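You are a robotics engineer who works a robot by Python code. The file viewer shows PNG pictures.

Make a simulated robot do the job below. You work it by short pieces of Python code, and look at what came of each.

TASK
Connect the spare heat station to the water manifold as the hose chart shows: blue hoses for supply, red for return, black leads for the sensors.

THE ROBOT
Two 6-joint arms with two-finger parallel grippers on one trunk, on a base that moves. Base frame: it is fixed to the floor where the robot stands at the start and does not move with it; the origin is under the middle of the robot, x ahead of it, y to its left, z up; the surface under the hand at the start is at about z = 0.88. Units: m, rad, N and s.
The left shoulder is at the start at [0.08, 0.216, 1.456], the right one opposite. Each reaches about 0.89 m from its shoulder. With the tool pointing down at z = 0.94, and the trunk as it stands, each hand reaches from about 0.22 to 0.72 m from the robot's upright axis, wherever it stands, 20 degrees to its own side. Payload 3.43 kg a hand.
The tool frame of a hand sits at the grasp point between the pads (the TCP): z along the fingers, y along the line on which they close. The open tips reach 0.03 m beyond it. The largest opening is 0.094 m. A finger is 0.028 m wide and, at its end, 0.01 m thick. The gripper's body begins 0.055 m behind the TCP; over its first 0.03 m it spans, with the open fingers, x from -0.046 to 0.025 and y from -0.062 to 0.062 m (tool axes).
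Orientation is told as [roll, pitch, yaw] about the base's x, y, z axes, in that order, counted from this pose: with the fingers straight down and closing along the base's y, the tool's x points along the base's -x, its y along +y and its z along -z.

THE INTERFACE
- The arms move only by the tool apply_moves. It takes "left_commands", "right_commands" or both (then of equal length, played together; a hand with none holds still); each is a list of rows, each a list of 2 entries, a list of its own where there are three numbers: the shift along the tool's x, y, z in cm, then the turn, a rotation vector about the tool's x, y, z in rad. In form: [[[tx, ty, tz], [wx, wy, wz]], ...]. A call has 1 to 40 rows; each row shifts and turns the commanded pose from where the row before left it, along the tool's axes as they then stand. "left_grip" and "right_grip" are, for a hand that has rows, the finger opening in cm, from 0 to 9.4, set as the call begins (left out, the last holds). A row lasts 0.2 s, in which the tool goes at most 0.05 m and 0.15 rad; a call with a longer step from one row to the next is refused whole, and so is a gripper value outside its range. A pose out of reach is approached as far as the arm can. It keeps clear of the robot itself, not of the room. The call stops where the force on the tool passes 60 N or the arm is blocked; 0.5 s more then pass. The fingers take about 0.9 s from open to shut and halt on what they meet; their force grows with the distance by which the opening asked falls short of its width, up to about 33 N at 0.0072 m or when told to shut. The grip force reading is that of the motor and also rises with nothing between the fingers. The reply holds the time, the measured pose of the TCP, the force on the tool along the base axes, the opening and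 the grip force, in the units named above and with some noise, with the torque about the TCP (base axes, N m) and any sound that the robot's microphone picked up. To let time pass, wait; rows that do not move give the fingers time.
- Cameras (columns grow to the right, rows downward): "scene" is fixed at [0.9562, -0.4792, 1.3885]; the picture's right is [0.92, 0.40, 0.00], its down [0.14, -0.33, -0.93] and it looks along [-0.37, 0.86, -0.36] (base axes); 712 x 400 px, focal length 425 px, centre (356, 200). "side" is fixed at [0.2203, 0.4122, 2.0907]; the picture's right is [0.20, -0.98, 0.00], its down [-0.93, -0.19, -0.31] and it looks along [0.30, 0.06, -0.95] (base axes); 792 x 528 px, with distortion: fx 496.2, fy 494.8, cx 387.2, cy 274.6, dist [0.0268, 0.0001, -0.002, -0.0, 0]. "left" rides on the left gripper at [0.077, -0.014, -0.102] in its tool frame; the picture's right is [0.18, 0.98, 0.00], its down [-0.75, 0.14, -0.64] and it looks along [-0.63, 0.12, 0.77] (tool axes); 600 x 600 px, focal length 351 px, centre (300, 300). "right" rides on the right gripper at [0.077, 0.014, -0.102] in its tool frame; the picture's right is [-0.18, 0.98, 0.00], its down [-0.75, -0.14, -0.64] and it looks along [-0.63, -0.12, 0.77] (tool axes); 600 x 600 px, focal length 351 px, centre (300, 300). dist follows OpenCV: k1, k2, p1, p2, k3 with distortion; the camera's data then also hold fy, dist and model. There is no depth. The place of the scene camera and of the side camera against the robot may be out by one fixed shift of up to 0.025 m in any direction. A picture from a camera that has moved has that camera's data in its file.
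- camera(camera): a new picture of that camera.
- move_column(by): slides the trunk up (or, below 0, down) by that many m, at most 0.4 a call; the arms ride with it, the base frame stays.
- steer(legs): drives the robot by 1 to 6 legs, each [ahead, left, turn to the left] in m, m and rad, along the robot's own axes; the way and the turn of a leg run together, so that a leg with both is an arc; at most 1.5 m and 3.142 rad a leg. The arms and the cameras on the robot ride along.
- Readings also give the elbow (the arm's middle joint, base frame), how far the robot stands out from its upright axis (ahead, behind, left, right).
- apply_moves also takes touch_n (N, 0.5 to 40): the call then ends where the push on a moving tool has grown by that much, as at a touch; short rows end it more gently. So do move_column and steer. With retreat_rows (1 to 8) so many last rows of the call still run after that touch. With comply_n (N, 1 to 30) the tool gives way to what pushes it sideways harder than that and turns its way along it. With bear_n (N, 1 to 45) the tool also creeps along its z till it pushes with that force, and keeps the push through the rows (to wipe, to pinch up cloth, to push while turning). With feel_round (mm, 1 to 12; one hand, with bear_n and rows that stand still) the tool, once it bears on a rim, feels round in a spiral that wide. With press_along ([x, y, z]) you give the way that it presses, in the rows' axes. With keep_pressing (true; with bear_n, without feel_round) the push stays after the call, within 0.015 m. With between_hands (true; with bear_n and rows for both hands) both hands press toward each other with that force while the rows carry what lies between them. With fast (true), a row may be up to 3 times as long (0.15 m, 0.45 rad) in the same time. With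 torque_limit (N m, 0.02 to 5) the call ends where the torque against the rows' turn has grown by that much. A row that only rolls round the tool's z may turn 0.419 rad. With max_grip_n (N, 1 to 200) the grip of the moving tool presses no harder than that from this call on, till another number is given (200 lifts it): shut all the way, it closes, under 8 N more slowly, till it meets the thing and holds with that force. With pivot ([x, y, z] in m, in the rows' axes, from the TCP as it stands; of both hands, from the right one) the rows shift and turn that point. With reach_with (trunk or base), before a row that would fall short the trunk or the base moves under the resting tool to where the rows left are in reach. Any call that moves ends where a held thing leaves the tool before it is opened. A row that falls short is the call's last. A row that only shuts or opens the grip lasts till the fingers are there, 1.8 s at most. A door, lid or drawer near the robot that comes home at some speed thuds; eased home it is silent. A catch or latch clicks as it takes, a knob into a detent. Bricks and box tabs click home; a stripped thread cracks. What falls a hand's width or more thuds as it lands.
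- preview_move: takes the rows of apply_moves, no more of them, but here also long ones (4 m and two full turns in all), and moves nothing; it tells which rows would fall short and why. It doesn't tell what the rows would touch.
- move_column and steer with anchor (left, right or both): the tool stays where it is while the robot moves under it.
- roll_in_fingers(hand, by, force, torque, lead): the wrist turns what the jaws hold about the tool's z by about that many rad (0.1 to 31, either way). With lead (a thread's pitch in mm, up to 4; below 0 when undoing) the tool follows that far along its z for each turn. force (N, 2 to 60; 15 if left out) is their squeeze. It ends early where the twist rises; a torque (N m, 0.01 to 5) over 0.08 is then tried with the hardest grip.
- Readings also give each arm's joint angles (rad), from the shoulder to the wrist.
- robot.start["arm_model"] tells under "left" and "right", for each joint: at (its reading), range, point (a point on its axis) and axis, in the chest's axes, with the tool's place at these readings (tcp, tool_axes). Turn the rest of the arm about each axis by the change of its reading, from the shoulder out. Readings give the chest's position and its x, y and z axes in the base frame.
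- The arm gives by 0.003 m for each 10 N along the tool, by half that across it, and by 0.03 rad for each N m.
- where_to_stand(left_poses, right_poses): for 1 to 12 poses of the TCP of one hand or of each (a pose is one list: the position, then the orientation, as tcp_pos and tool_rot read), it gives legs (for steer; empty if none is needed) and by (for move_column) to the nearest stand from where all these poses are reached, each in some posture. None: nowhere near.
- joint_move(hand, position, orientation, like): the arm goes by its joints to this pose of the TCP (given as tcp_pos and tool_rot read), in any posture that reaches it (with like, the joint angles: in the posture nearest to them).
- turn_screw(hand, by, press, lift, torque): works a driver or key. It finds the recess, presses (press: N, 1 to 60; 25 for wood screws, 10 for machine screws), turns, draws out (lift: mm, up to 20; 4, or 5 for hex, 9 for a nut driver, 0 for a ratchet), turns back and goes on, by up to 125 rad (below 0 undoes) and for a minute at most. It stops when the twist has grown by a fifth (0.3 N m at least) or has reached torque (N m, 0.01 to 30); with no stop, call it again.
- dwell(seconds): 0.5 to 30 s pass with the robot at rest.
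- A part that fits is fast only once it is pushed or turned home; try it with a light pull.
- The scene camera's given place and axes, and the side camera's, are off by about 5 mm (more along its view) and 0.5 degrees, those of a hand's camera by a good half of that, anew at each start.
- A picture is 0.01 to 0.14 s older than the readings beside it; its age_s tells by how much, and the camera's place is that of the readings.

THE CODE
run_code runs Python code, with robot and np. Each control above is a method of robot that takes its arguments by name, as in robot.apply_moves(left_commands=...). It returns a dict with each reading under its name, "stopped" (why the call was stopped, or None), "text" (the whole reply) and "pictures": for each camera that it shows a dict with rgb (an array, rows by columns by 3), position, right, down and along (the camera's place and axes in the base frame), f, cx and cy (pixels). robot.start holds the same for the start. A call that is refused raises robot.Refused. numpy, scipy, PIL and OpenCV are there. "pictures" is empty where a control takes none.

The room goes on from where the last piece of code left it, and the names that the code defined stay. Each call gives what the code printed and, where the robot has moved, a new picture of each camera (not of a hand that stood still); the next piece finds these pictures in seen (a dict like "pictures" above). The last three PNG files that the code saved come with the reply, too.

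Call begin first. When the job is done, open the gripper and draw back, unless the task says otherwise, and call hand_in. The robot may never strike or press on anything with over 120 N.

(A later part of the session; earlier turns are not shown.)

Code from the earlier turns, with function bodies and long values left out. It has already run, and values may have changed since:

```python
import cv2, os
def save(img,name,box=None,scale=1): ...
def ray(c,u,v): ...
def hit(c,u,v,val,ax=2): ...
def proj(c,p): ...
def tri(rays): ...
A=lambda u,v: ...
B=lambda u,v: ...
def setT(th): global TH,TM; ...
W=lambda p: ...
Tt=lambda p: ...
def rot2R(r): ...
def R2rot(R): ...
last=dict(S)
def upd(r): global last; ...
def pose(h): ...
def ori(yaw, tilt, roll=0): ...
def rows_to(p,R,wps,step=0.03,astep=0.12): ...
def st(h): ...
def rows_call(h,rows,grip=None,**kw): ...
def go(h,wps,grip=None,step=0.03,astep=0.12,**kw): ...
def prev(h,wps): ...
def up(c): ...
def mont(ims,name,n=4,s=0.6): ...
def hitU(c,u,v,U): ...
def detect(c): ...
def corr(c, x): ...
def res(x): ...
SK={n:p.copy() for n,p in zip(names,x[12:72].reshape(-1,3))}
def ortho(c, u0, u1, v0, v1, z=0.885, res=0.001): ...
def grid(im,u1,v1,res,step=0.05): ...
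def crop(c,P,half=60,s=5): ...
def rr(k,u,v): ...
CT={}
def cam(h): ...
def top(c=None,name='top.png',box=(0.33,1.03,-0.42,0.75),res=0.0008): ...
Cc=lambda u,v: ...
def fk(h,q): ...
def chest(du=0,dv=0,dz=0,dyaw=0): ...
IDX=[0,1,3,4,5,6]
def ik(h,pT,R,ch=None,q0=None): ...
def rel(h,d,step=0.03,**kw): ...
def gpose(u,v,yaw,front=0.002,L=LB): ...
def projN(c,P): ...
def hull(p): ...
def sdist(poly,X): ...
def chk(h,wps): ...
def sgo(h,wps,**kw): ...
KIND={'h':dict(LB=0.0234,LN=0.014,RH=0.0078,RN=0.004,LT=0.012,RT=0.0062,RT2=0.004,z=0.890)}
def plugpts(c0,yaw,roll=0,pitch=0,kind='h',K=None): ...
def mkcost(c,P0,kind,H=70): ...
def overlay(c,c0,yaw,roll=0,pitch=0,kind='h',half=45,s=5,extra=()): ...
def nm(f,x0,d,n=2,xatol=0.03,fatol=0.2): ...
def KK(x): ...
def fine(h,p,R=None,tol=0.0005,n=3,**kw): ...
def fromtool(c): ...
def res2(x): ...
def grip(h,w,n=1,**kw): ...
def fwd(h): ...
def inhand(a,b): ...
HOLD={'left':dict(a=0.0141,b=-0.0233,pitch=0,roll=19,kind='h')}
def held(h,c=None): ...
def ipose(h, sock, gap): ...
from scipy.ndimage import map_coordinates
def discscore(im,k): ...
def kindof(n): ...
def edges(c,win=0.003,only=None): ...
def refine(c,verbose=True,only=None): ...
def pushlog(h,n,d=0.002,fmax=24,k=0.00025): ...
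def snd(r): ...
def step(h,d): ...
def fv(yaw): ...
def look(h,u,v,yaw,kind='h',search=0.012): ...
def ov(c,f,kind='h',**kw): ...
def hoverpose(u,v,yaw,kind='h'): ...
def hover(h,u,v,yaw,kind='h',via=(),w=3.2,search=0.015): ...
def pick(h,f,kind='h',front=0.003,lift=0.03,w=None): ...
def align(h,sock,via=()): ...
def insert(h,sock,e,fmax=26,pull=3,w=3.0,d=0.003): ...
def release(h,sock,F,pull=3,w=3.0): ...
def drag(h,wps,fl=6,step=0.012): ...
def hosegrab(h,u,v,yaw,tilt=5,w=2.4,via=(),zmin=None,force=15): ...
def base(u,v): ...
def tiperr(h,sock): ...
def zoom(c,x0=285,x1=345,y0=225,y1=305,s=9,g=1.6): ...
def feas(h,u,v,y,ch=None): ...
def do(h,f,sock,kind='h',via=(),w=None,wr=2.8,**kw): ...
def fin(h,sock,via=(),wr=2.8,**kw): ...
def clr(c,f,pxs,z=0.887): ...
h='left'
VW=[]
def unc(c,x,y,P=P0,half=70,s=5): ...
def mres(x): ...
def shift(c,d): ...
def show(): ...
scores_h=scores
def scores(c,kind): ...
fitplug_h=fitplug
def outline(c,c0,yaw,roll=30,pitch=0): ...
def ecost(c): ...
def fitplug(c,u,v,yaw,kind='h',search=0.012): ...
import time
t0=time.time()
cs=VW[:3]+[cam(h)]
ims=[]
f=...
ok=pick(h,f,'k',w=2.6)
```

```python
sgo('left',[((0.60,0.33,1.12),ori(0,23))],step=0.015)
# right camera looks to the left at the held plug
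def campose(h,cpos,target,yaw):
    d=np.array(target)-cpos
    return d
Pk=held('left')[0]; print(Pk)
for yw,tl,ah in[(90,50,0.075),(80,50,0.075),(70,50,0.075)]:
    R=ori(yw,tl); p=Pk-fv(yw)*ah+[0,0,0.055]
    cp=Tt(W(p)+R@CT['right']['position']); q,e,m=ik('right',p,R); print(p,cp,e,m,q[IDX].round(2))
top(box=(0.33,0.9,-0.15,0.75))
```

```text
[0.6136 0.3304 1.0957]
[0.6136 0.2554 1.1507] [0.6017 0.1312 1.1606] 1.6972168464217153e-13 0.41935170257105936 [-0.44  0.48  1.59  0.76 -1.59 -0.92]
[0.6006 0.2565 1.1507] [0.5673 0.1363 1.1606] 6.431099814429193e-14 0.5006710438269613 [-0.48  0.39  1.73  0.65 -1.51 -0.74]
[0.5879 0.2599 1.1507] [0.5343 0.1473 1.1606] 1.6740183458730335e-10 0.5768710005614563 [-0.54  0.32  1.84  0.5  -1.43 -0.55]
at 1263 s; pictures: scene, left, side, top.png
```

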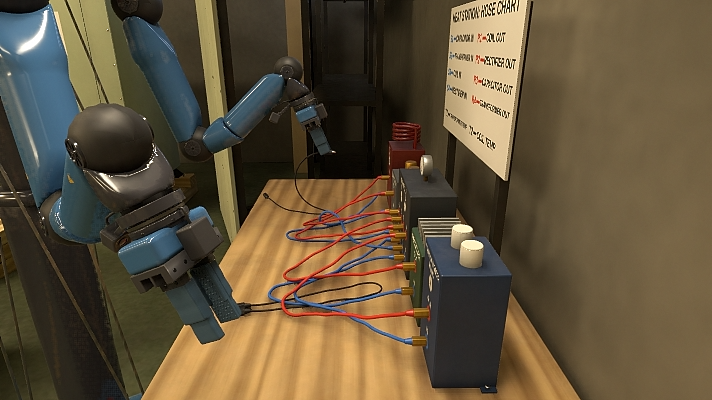

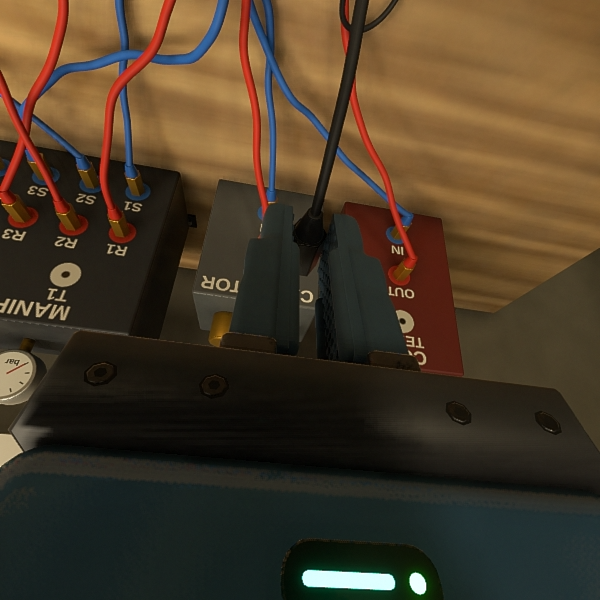

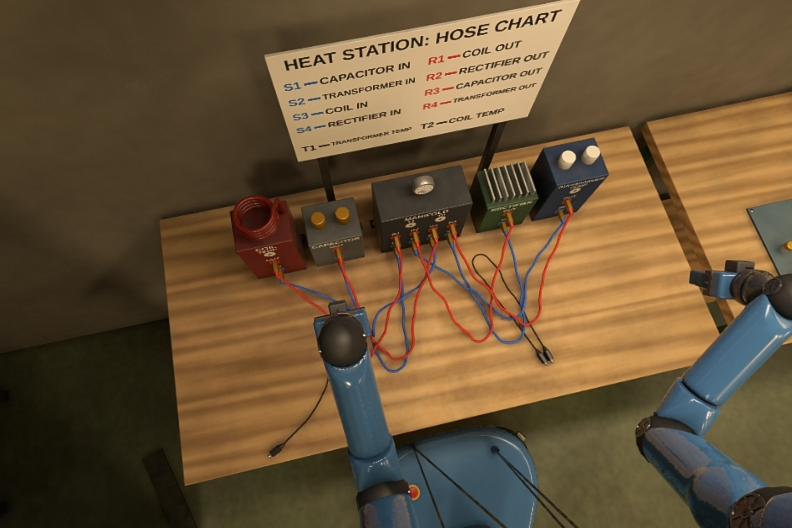

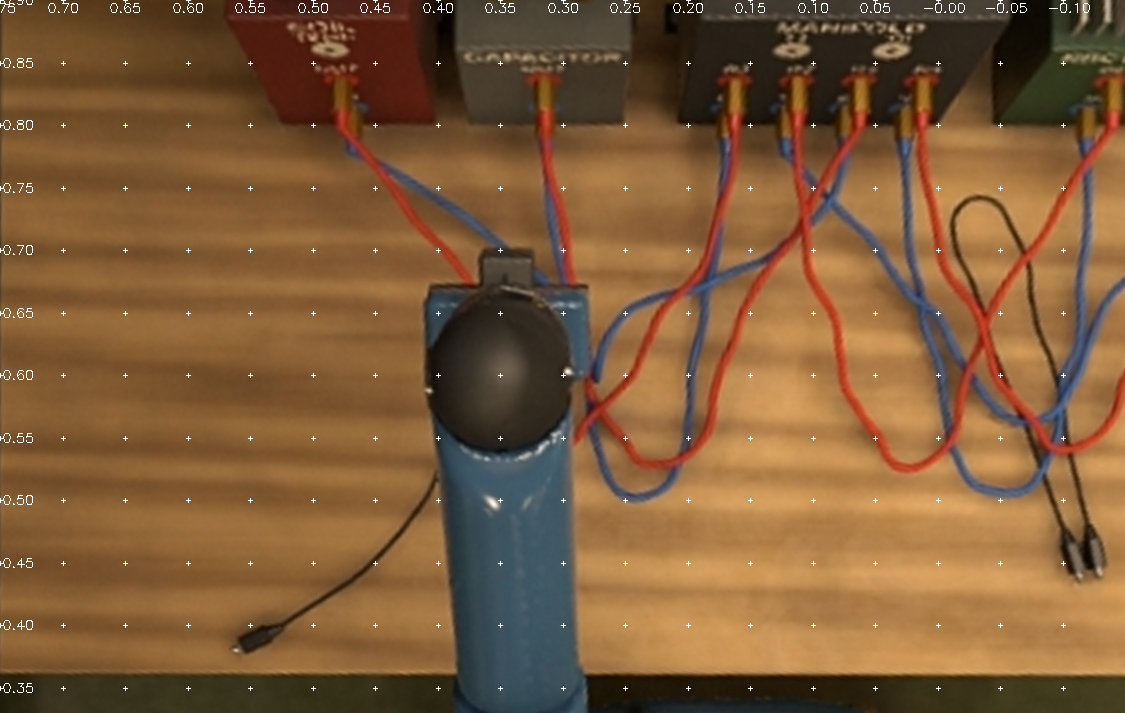

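```python
R=ori(88,55); p=np.array([0.625,0.205,1.145])
sgo('right',[((0.56,-0.15,1.15),ori(40,40)),((0.62,0.10,1.15),ori(85,52)),(p,R)],grip=6,step=0.025); upd(robot.dwell(seconds=0.7))
cr=cam('right'); cl=fromtool(cam('left'))
im1=overlay(cr,*held('left'),'k',half=50,s=7); im2=overlay(cl,*held('left',cl),'k',half=50,s=7)
save(np.hstack([np.clip(im1*1.3,0,255).astype(np.uint8),np.clip(im2*1.5,0,255).astype(np.uint8)]),'a.png')
```

```text
at 1270 s; pictures: scene, right, side, a.png
```

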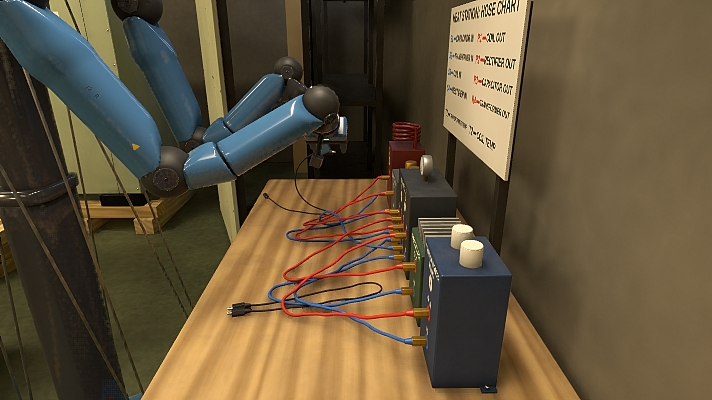

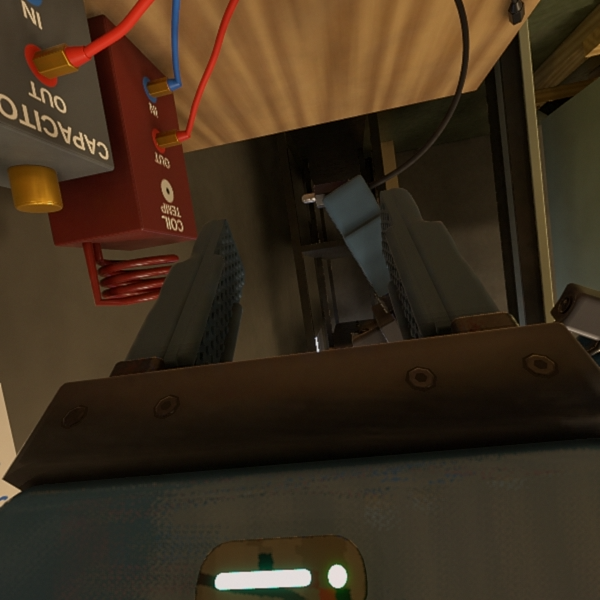

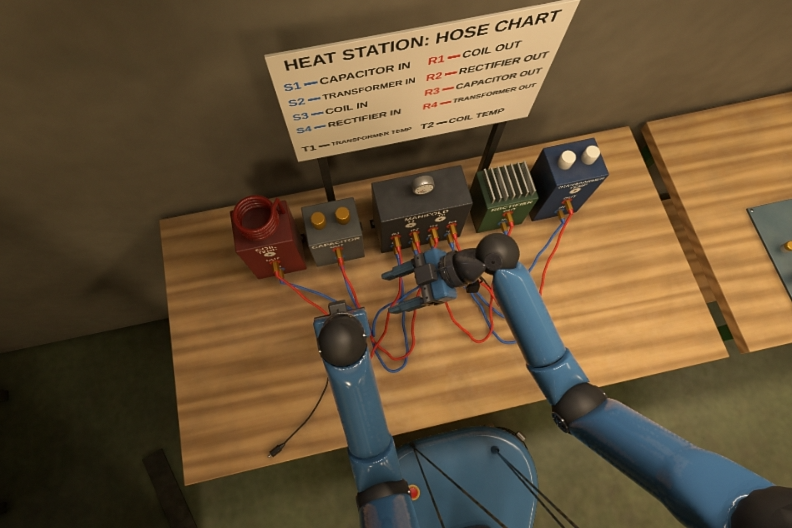

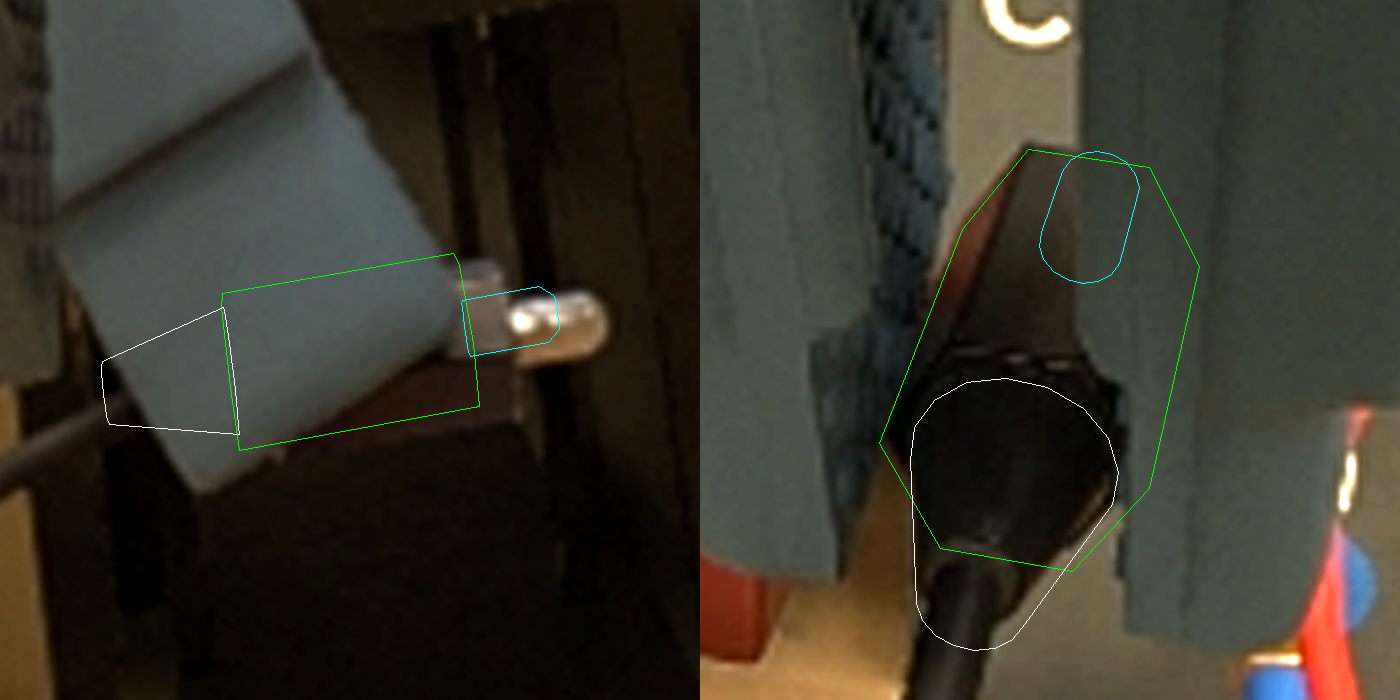

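```python
HOLD['left']['a']+=0.0022; HOLD['left']['b']-=0.0003
sgo('right',[((0.60,-0.20,1.15),ori(70,50))],step=0.03)
e=align('left','T2',via=[((0.66,0.20,1.16),ori(0,25)),((0.70,0.08,1.11),ori(0,23))])
R=ori(66,50); p=np.array([0.715,-0.05,1.085]); print(Tt(W(p)+R@CT['right']['position']))
sgo('right',[(p,R)],grip=4,step=0.015); upd(robot.dwell(seconds=0.7))
def sideview(hc,h,sock,half=40,s=9):
    cr=cam(hc); cr2=refine(cr); cl=refine(cam(h),False)
    im=overlay(cr2,*held(h,cl if 'tp' in cl else None),'k',half=half,s=s,extra=[SK[sock]])
    raw=np.clip(crop(cr2,held(h,cl)[0],half,s)[0][::-1,::-1]*1.6,0,255).astype(np.uint8)
    save(np.hstack([im,raw]),'a.png'); return cr2,cl
cr,cl=sideview('right','left','T2')
```

```text
Traceback (most recent call last):
  File "code112", line 3, in <module>
    sgo('right',[((0.60,-0.20,1.15),ori(70,50))],step=0.03)
    ~~~^^^^^^^^^^^^^^^^^^^^^^^^^^^^^^^^^^^^^^^^^^^^^^^^^^^^
  File "code16", line 66, in sgo
    if 'every row' not in t: raise RuntimeError(t)
                             ^^^^^^^^^^^^^^^^^^^^^
RuntimeError: right hand would fall short: row 1 (row 1: joint 5 at its end (1 is at the shoulder); short by 0.058 m and 0.052 rad; no clear posture reaches the last pose from here; it does with the base -0.071 m ahead and 0.071 to the left; it does with the tool turned by [0.017, -0.175, -0.192] rad about the base axes; with reach_with the robot looks for a place from which the rows are in reach)
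at 1270 s; pictures: scene, side
```

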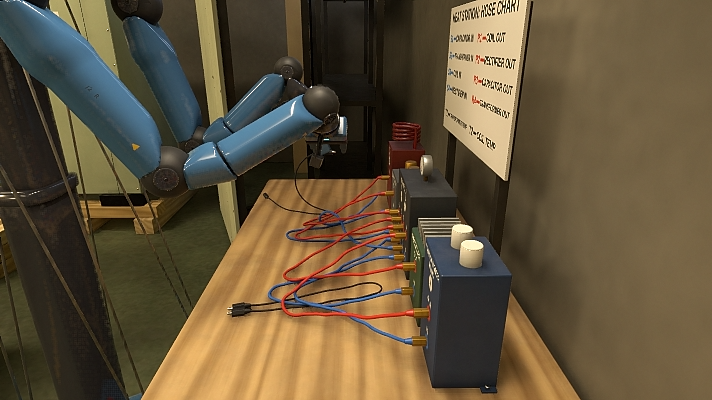

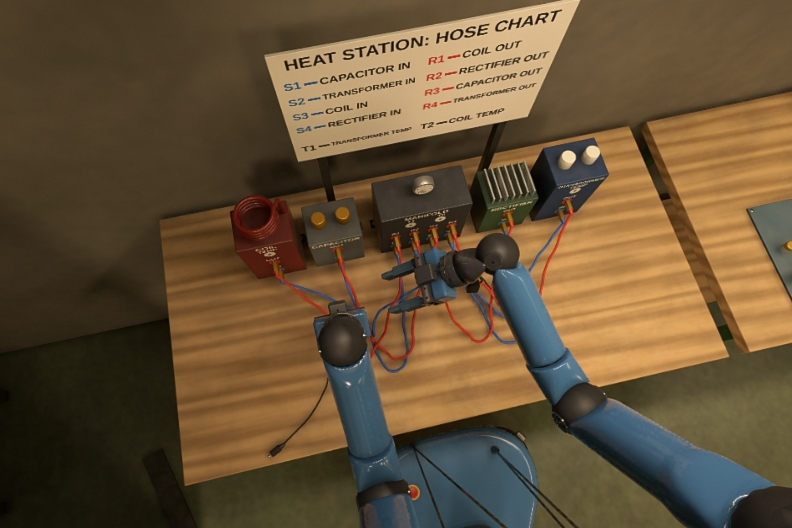

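```python
sgo('right',[((0.62,0.05,1.14),ori(70,50)),((0.62,-0.20,1.12),ori(40,45))],step=0.03)
e=align('left','T2',via=[((0.66,0.20,1.16),ori(0,25)),((0.70,0.08,1.11),ori(0,23))])
def sideview(hc,h,sock,half=40,s=9):
    cr=cam(hc); cr2=refine(cr); cl=refine(cam(h),False)
    im=overlay(cr2,*held(h,cl if 'tp' in cl else None),'k',half=half,s=s,extra=[SK[sock]])
    raw=np.clip(crop(cr2,held(h,cl)[0],half,s)[0][::-1,::-1]*1.6,0,255).astype(np.uint8)
    save(np.hstack([im,raw]),'a.png'); return cr2,cl
R=ori(55,50); p=np.array([0.715,-0.05,1.085]); print(Tt(W(p)+R@CT['right']['position']))
sgo('right',[(p,R)],grip=4,step=0.015); upd(robot.dwell(seconds=0.7))
cr,cl=sideview('right','left','T2')
```

```text
left T[0.7468 0.0682 1.055 ] yaw -0.0 tilt 23.1 F[ 0.4  0.2 -0.3] w 0.0145 gf 33.1 q [-0.466, 0.641, 0.0, 1.187, -0.18, -1.468, 0.445] t 1279.1 stop None
refine [0.17 0.2  0.06] [-0.29 -0.48 -0.22  0.09] {'S1': 23, 'R1': 30, 'S2': 31, 'R2': 32, 'S3': 17, 'R3': 11, 'S4': 13, 'R4': 30, 'T1': 47, 'T2': 15, 'recI': 23} rms 0.57
tip-socket mm [-18.78  -0.47   0.22] yaw -0.0 pitch -0.0 True
refine [-0.62 -0.1   1.75] [-0.47 -0.6   0.77  0.09] {'S1': 23, 'R1': 32, 'S2': 31, 'R2': 32, 'S3': 18, 'R3': 27, 'S4': 12, 'R4': 30, 'T1': 47, 'T2': 12, 'recI': 18} rms 0.5
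tip-socket mm [-4.54  0.18  0.28] yaw -0.1 pitch -0.1 True
[ 0.6341 -0.1449  1.095 ]
refine [-1.86 -0.06  1.08] [ 0.81  1.89 -0.95  0.11] {'R3': 29, 'S4': 29, 'R4': 30, 'T2': 32, 'recO': 17} rms 0.55
at 1284 s; pictures: scene, right, left, side, b.png, a.png
```

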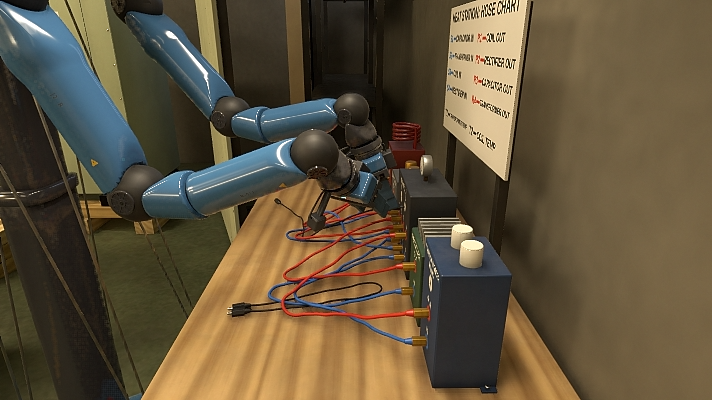

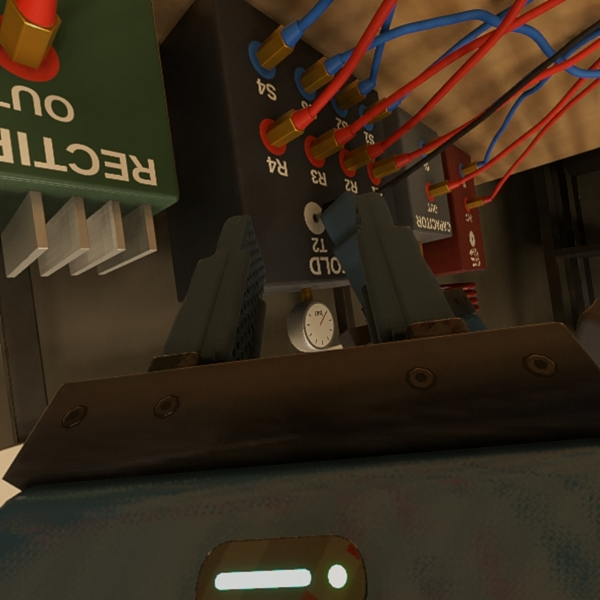

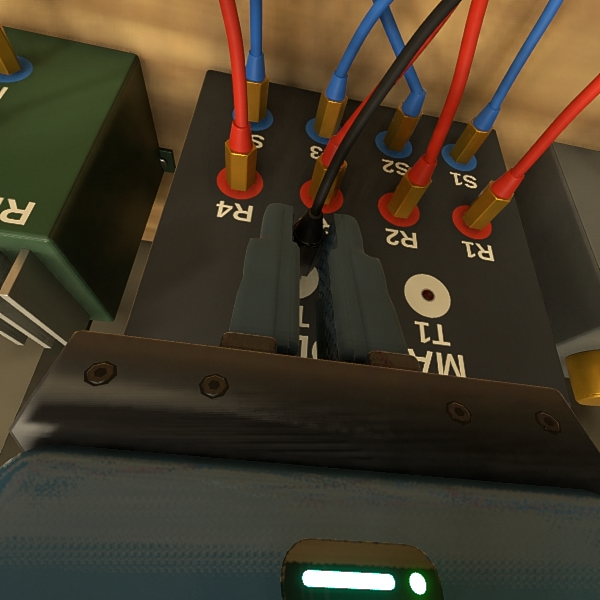

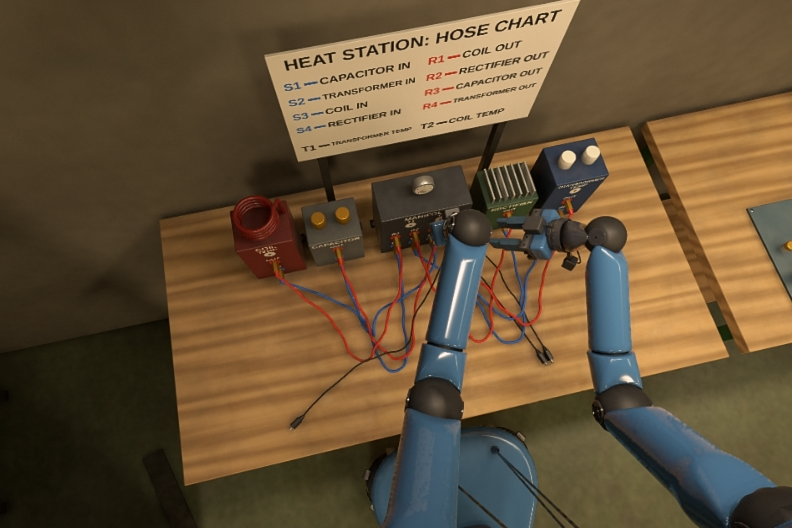

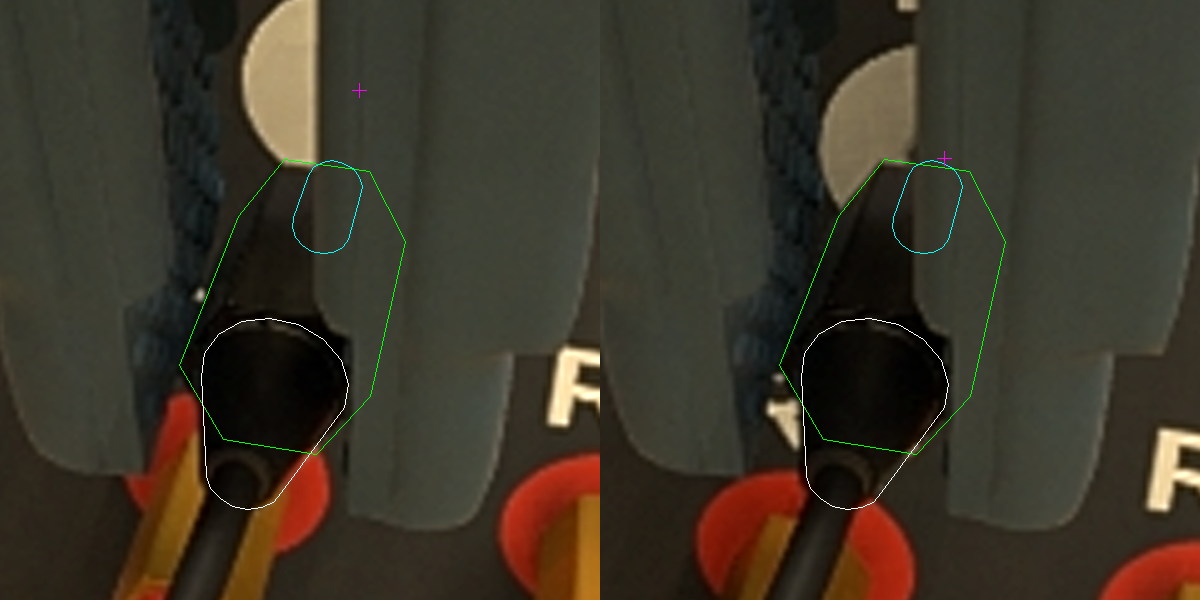

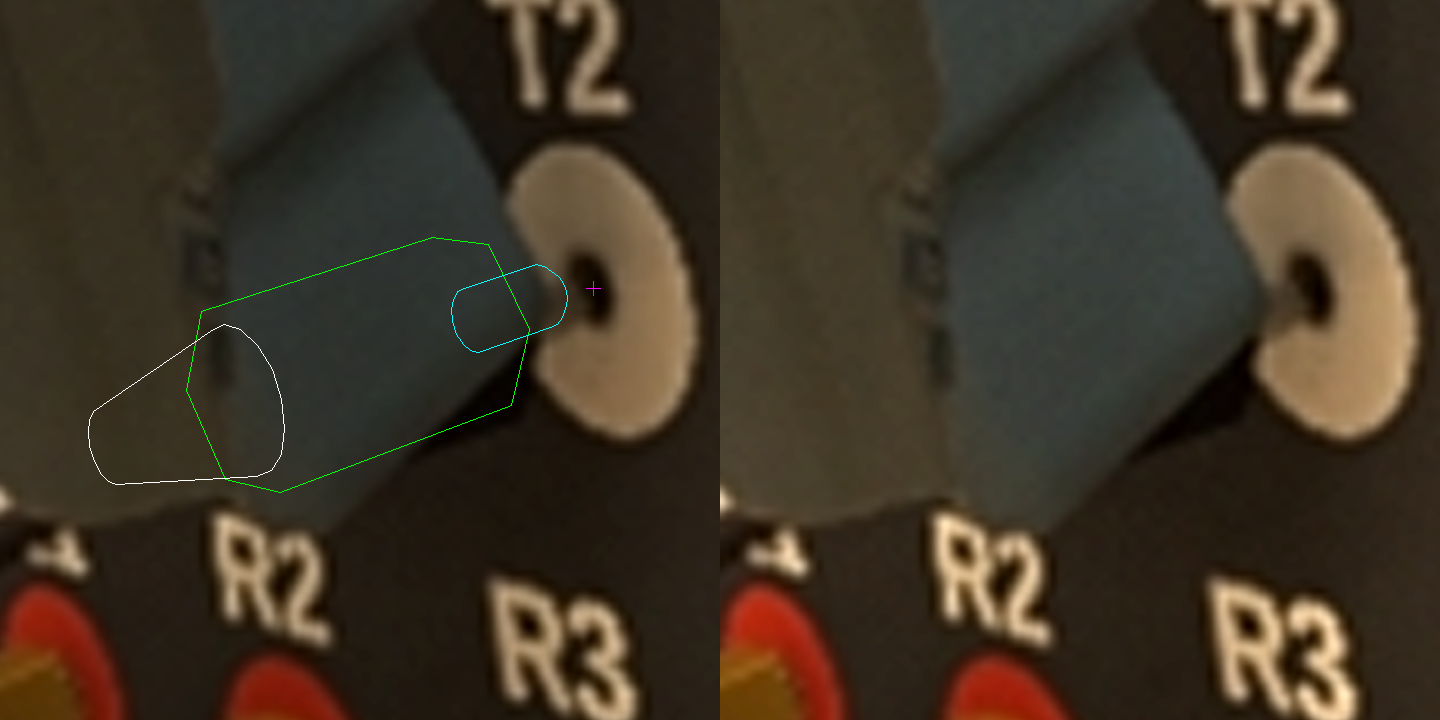

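```python
H=HOLD['left']; H['a']+=0.0011; H['b']-=0.0011; H['pitch']=-2
p,R=ipose('left','T2',0.006); go('left',[(p+[-0.003,0,0],R)],step=0.003); upd(robot.dwell(seconds=0.5))
e,c=tiperr('left','T2'); rel('left',[-0.004-e[0],-e[1],-e[2]+0.0003],step=0.004); upd(robot.dwell(seconds=0.5))
e,c=tiperr('left','T2')
cr,cl=sideview('right','left','T2')
```

```text
refine [ 0.14 -0.25 -0.61] [ 0.15 -0.36 -0.43  0.09] {'S1': 26, 'R1': 33, 'S2': 31, 'R2': 32, 'S3': 18, 'R3': 21, 'S4': 12, 'R4': 31, 'T1': 47, 'T2': 13, 'recI': 18} rms 0.62
tip-socket mm [-10.44  -1.77  -0.13] yaw -0.0 pitch -0.0 True
refine [-0.57 -0.51  1.58] [-0.19 -0.69  0.73  0.09] {'S1': 23, 'R1': 31, 'S2': 28, 'R2': 31, 'S3': 18, 'R3': 27, 'S4': 14, 'R4': 30, 'T1': 47, 'T2': 10, 'recI': 18} rms 0.49
tip-socket mm [-3.94  0.18 -0.01] yaw -0.0 pitch -0.1 True
refine [-1.88 -0.02  1.12] [ 0.79  1.95 -0.88  0.11] {'R3': 30, 'S4': 29, 'R4': 31, 'T2': 36, 'recO': 17} rms 0.58
at 1287 s; pictures: scene, side, a.png
```

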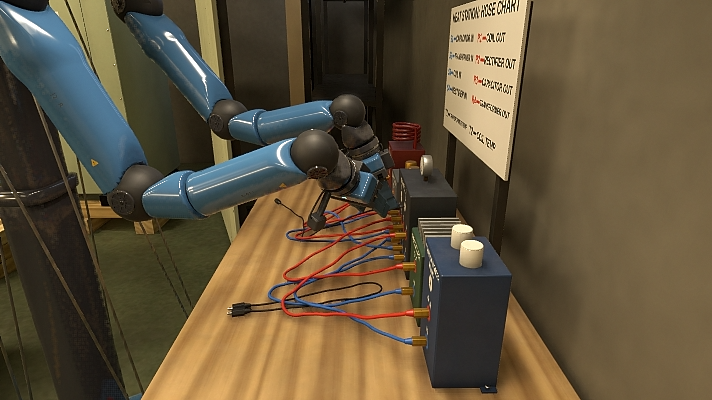

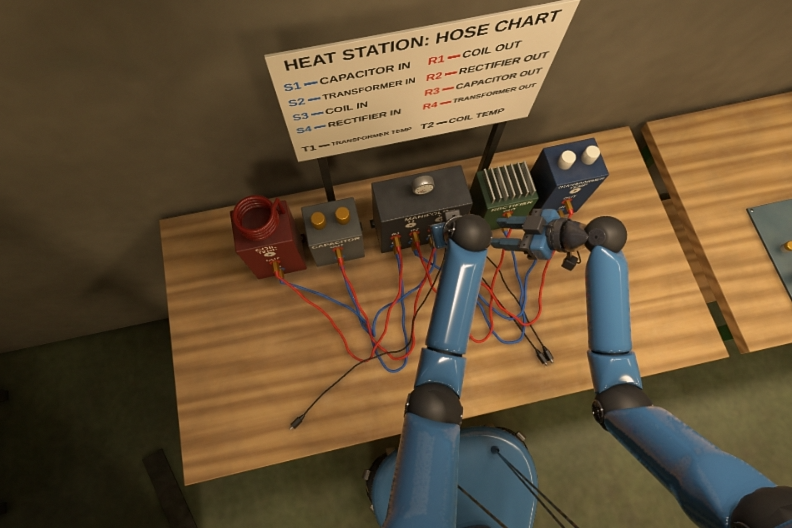

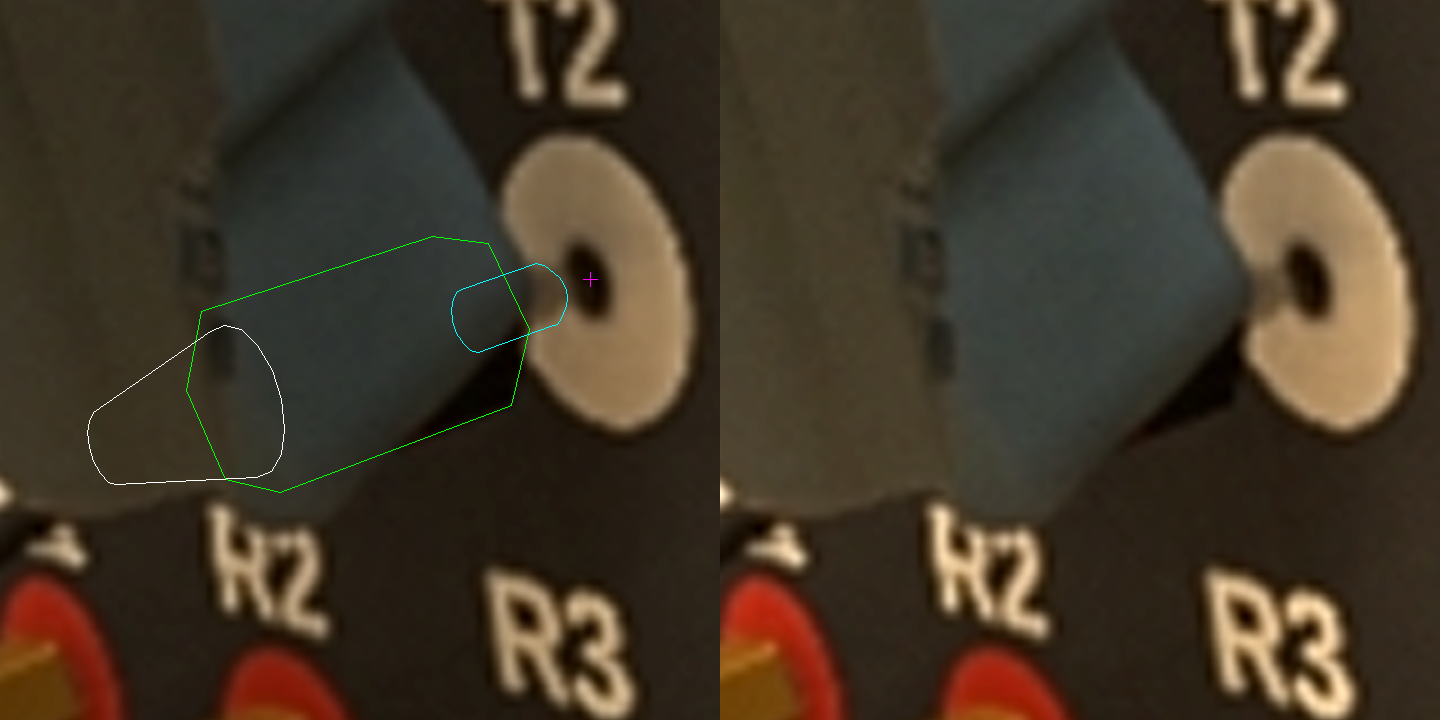

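```python
ok=insert('left','T2',e,fmax=22,w=2.8,d=0.0025); print(ok)
```

```text
[0.7627 0.0693 1.0547] [ 0.5  0.2 -0.1] [ 0.03 -0.    0.02] 0.0145 []
  depth 1.3 [-1.6 -1.3 -1.8] []
  depth 1.5 [-3.8 -0.8 -0.1] []
  depth 2.9 [-5.4 -0.2  0.5] []
  depth 5.0 [-8.5 -0.1 -0.5] []
  depth 7.6 [-7.9 -0.   0.1] ['heard: snap']
[0.7705 0.0691 1.0564] [ 0.7 -0.1 -0.1] [-0.01 -0.02 -0.02] 0.0145 []
[0.7703 0.0693 1.0562] [ 5.8 -1.5  1.2] [-0.05 -0.19 -0.05] 0.0145 []
pull [ 5.8 -1.5  1.2] moved mm -0.5
[0.7705 0.0692 1.0564] [ 0.7 -1.6  1. ] [-0.04 -0.04 -0.09] 0.0145 []
['capI', 'S1', 'recI', 'S4', 'S2', 'trI', 'coilI', 'S3', 'capO', 'R3', 'R1', 'coilO', 'R2', 'recO', 'R4', 'trO', 'T2']
True
at 1300 s; pictures: scene, left, side, c.png
```

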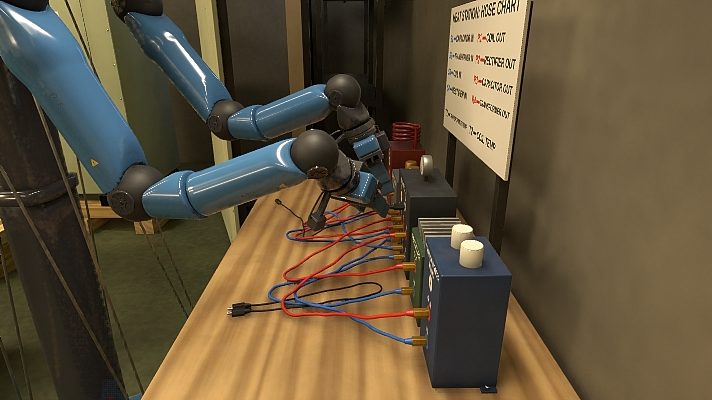

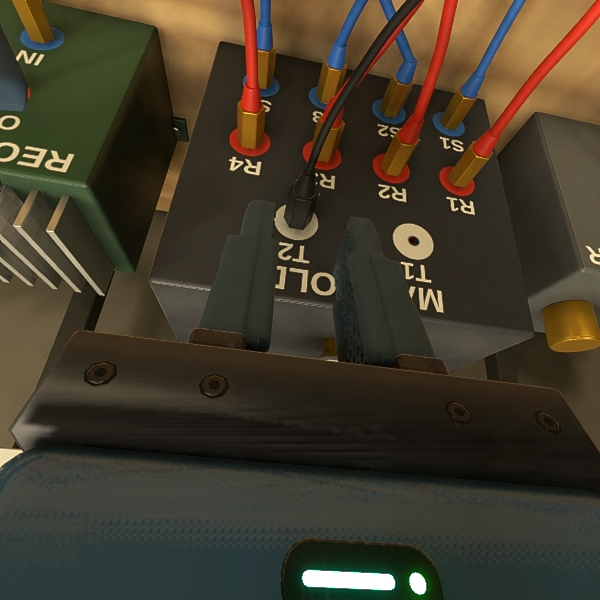

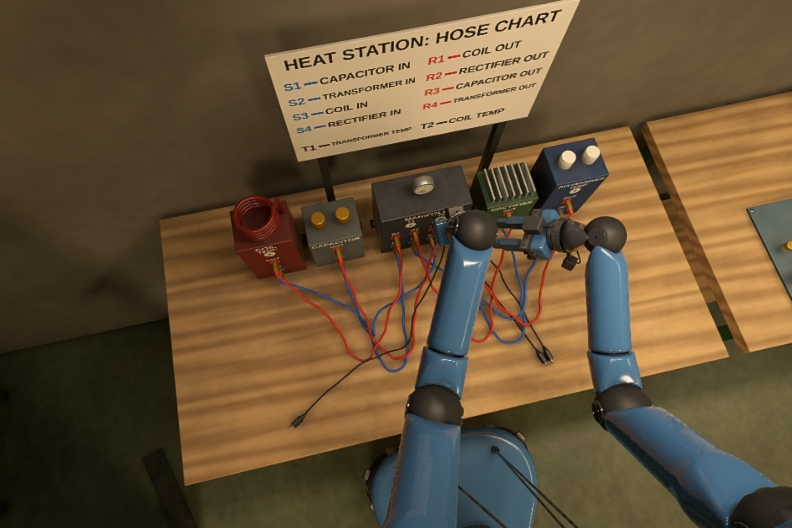

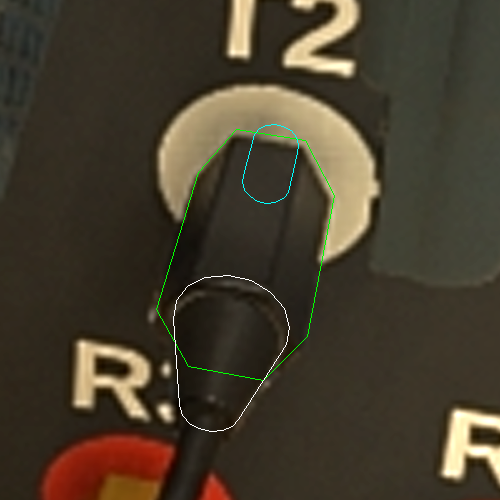

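```python
cr=refine(cam('right')); K=KIND['k']
im=overlay(cr,SK['T2']-[K['LB']/2+0.0005,0,0],0,30,0,'k',half=40,s=8); raw=np.clip(crop(cr,SK['T2']-[K['LB']/2+0.0005,0,0],40,8)[0][::-1,::-1]*2,0,255).astype(np.uint8)
save(np.hstack([im,raw]),'b.png')
sgo('right',[((0.62,-0.20,1.12),ori(35,42)),((0.55,-0.35,1.12),ori(0,30))])
c=cam('side'); a=Tt(hit(c,301,418.5,0.89)); b=Tt(hit(c,290,429.5,0.89)); m=Tt(hit(c,295.5,424,0.89)); yw=np.degrees(np.arctan2(*(b-a)[[1,0]])); print(m,yw, feas('left',m[0],m[1],yw))
f=hover('left',m[0],m[1],yw,'k',via=[((0.66,0.15,1.14),ori(0,25)),((0.54,0.42,1.08),ori(60,23))],search=0.009)
```

```text
refine [-1.89  0.05  1.03] [ 0.75  2.03 -1.05  0.11] {'R3': 31, 'S4': 29, 'R4': 31, 'T2': 26, 'recO': 17} rms 0.53
[0.4348 0.4917 0.89  ] 122.50967342606778 [(0, np.float64(0.23), [0.28, -0.06, 1.73, -0.39, -1.78, 1.78]), (0, np.float64(0.06), [0.21, -0.02, 1.86, -0.41, -1.95, 1.79])]
left T[0.4538 0.4565 0.9639] yaw 122.8 tilt 23.4 F[0.2 0.  0.4] w 0.0315 gf 0.1 q [0.204, -0.03, 0.0, 1.864, -0.41, -1.953, 1.803] t 1308.2 stop None
fit [   0.4399    0.4854  120.9795   30.     -827.9254]
at 1309 s; pictures: scene, right, left, side, b.png, a.png
```

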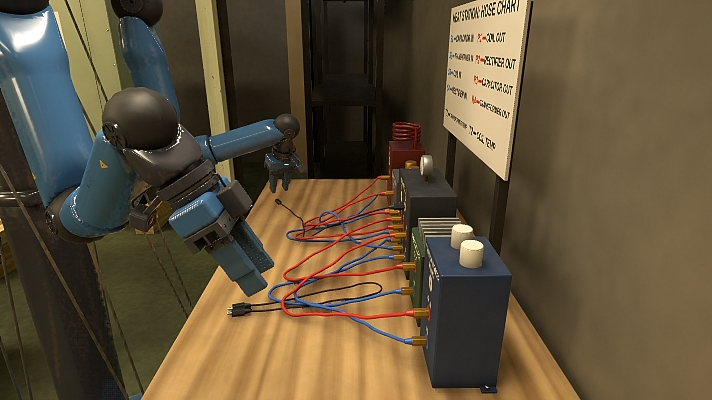

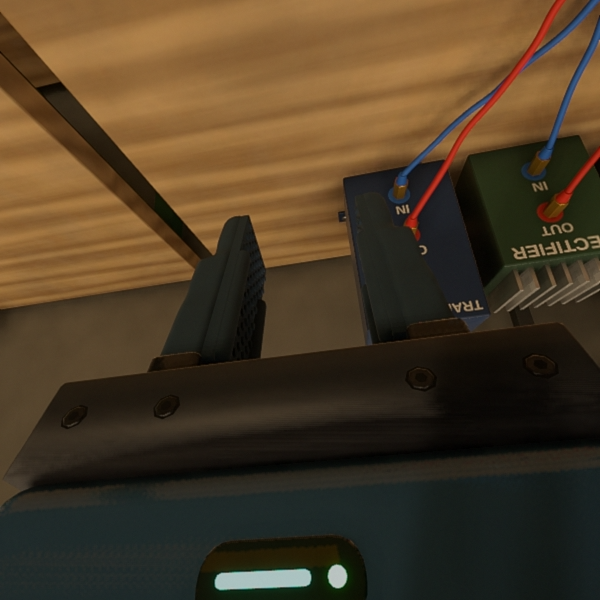

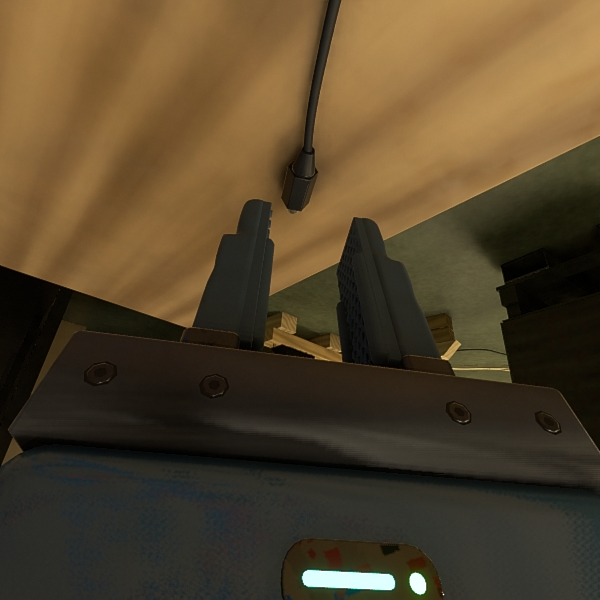

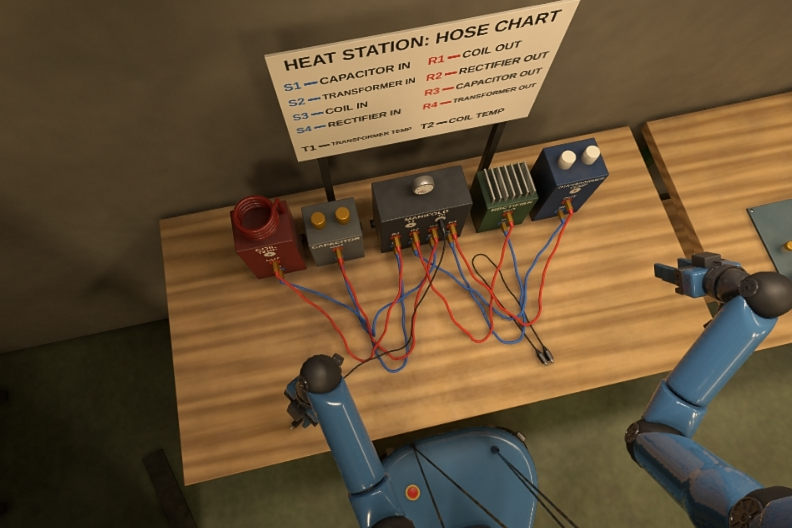

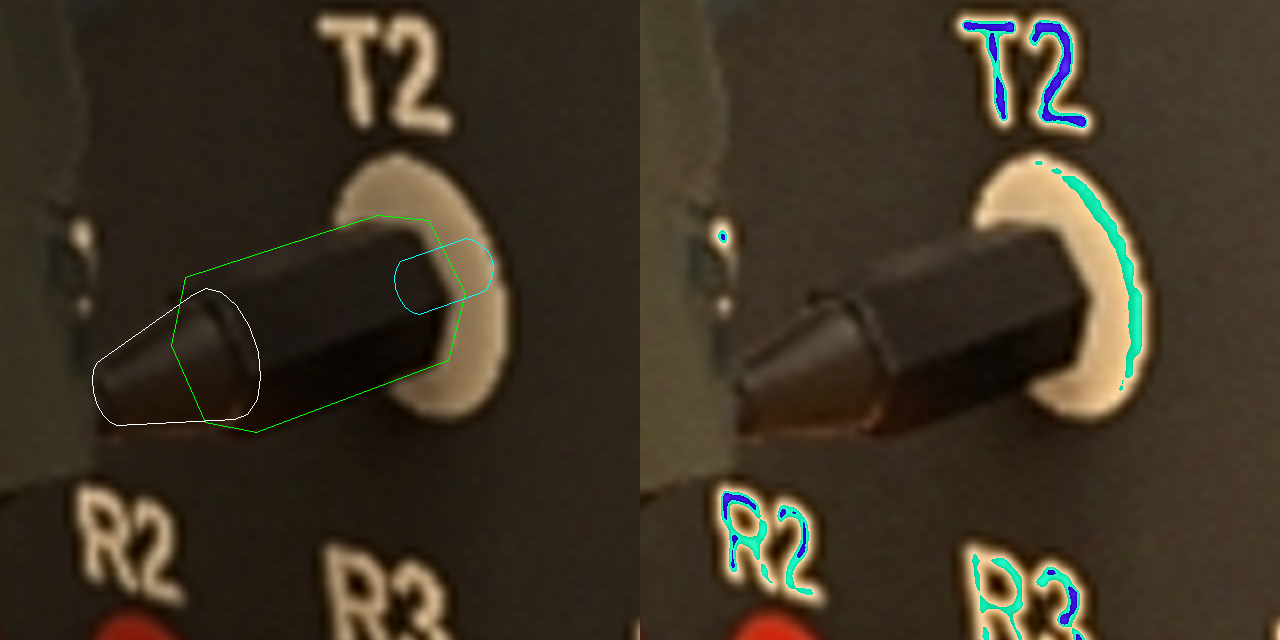

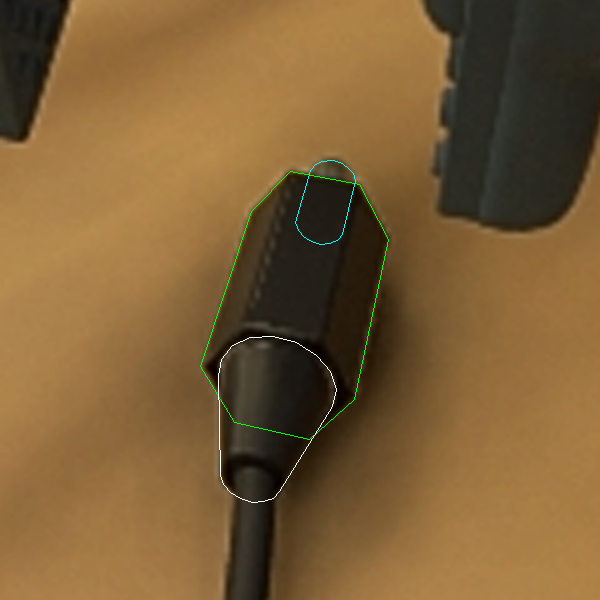

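```python
K=KIND['h']; ims=[overlay(cr,SK[s_]-[K['LB']/2+0.0005,0,0],0,30,0,'h',half=40,s=7) for s_ in('R4','S4')]
save(np.hstack(ims),'b.png')
def ecost(c):
    I=np.log(cv2.GaussianBlur(c['rgb'][...,0].astype(np.float32),(0,0),0.5)+10)
    def cost(c0,yaw,roll=30,pitch=0,dl=1.2):
        P,n,w=outline(c,c0,yaw,roll,pitch)
        S=lambda t:map_coordinates(I,[(P+t*n)[:,1],(P+t*n)[:,0]],order=1,mode='nearest')
        g=S(dl)-S(-dl)
        if dl<2: g=g-0.5*((S(3*dl)-S(dl))+(S(-dl)-S(-3*dl)))
        return -10*np.sum(w*np.clip(np.maximum(g,-0.5*g),0,0.7))
    return cost
fitplug_k0=fitplug
def fitplug(c,u,v,yaw,kind='h',search=0.012):
    if kind=='h' or search>0.004: return fitplug_k0(c,u,v,yaw,kind,search)
    k=ecost(c); z=KIND['k']['z']; f=lambda x:k(np.array([x[0]/1e3,x[1]/1e3,z]),yaw,30,0,1.2)
    g=np.arange(-3.5,3.51,0.5)
    b=min(([1e3*u+a,1e3*v+d] for a in g for d in g),key=f); x,fv_=nm(f,b,[0.3,0.3],1,0.03,0.3)
    return x[0]/1e3,x[1]/1e3,yaw,30,fv_
c=cam('left'); f=fitplug(c,*f[:3],'k',0.005); print(f)
ok=pick('left',f,'k',w=2.8); print(ok,last['left_width'],HOLD['left'])
```

```text
(np.float64(0.439883168556524), np.float64(0.4854875630639541), np.float64(120.98925674071674), 30, np.float64(-742.9430102752226))
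fit [   0.4427    0.4845  120.9893   30.     -698.0022]
STOP stopped in row 8 (left hand): the force on the tool changed by as much as was asked; the commanded pose now lies on the row's line, as far along as the tool got
touch z 0.9141
front margin mm 4.1 lateral 0.2 b -22.9 yaw 121.0
left T[0.4502 0.4691 0.9437] yaw 120.9 tilt 23.1 F[ 0.7 -1.  -0.6] w 0.0145 gf 32.9 q [0.241, -0.044, 0.0, 1.819, -0.403, -1.876, 1.761] t 1316.1 stop None
True 0.0145 {'a': np.float64(0.015368973197866226), 'b': np.float64(-0.0228945550425572), 'pitch': 0, 'roll': 30, 'kind': 'k'}
at 1316 s; pictures: scene, left, side, b.png, a.png
```

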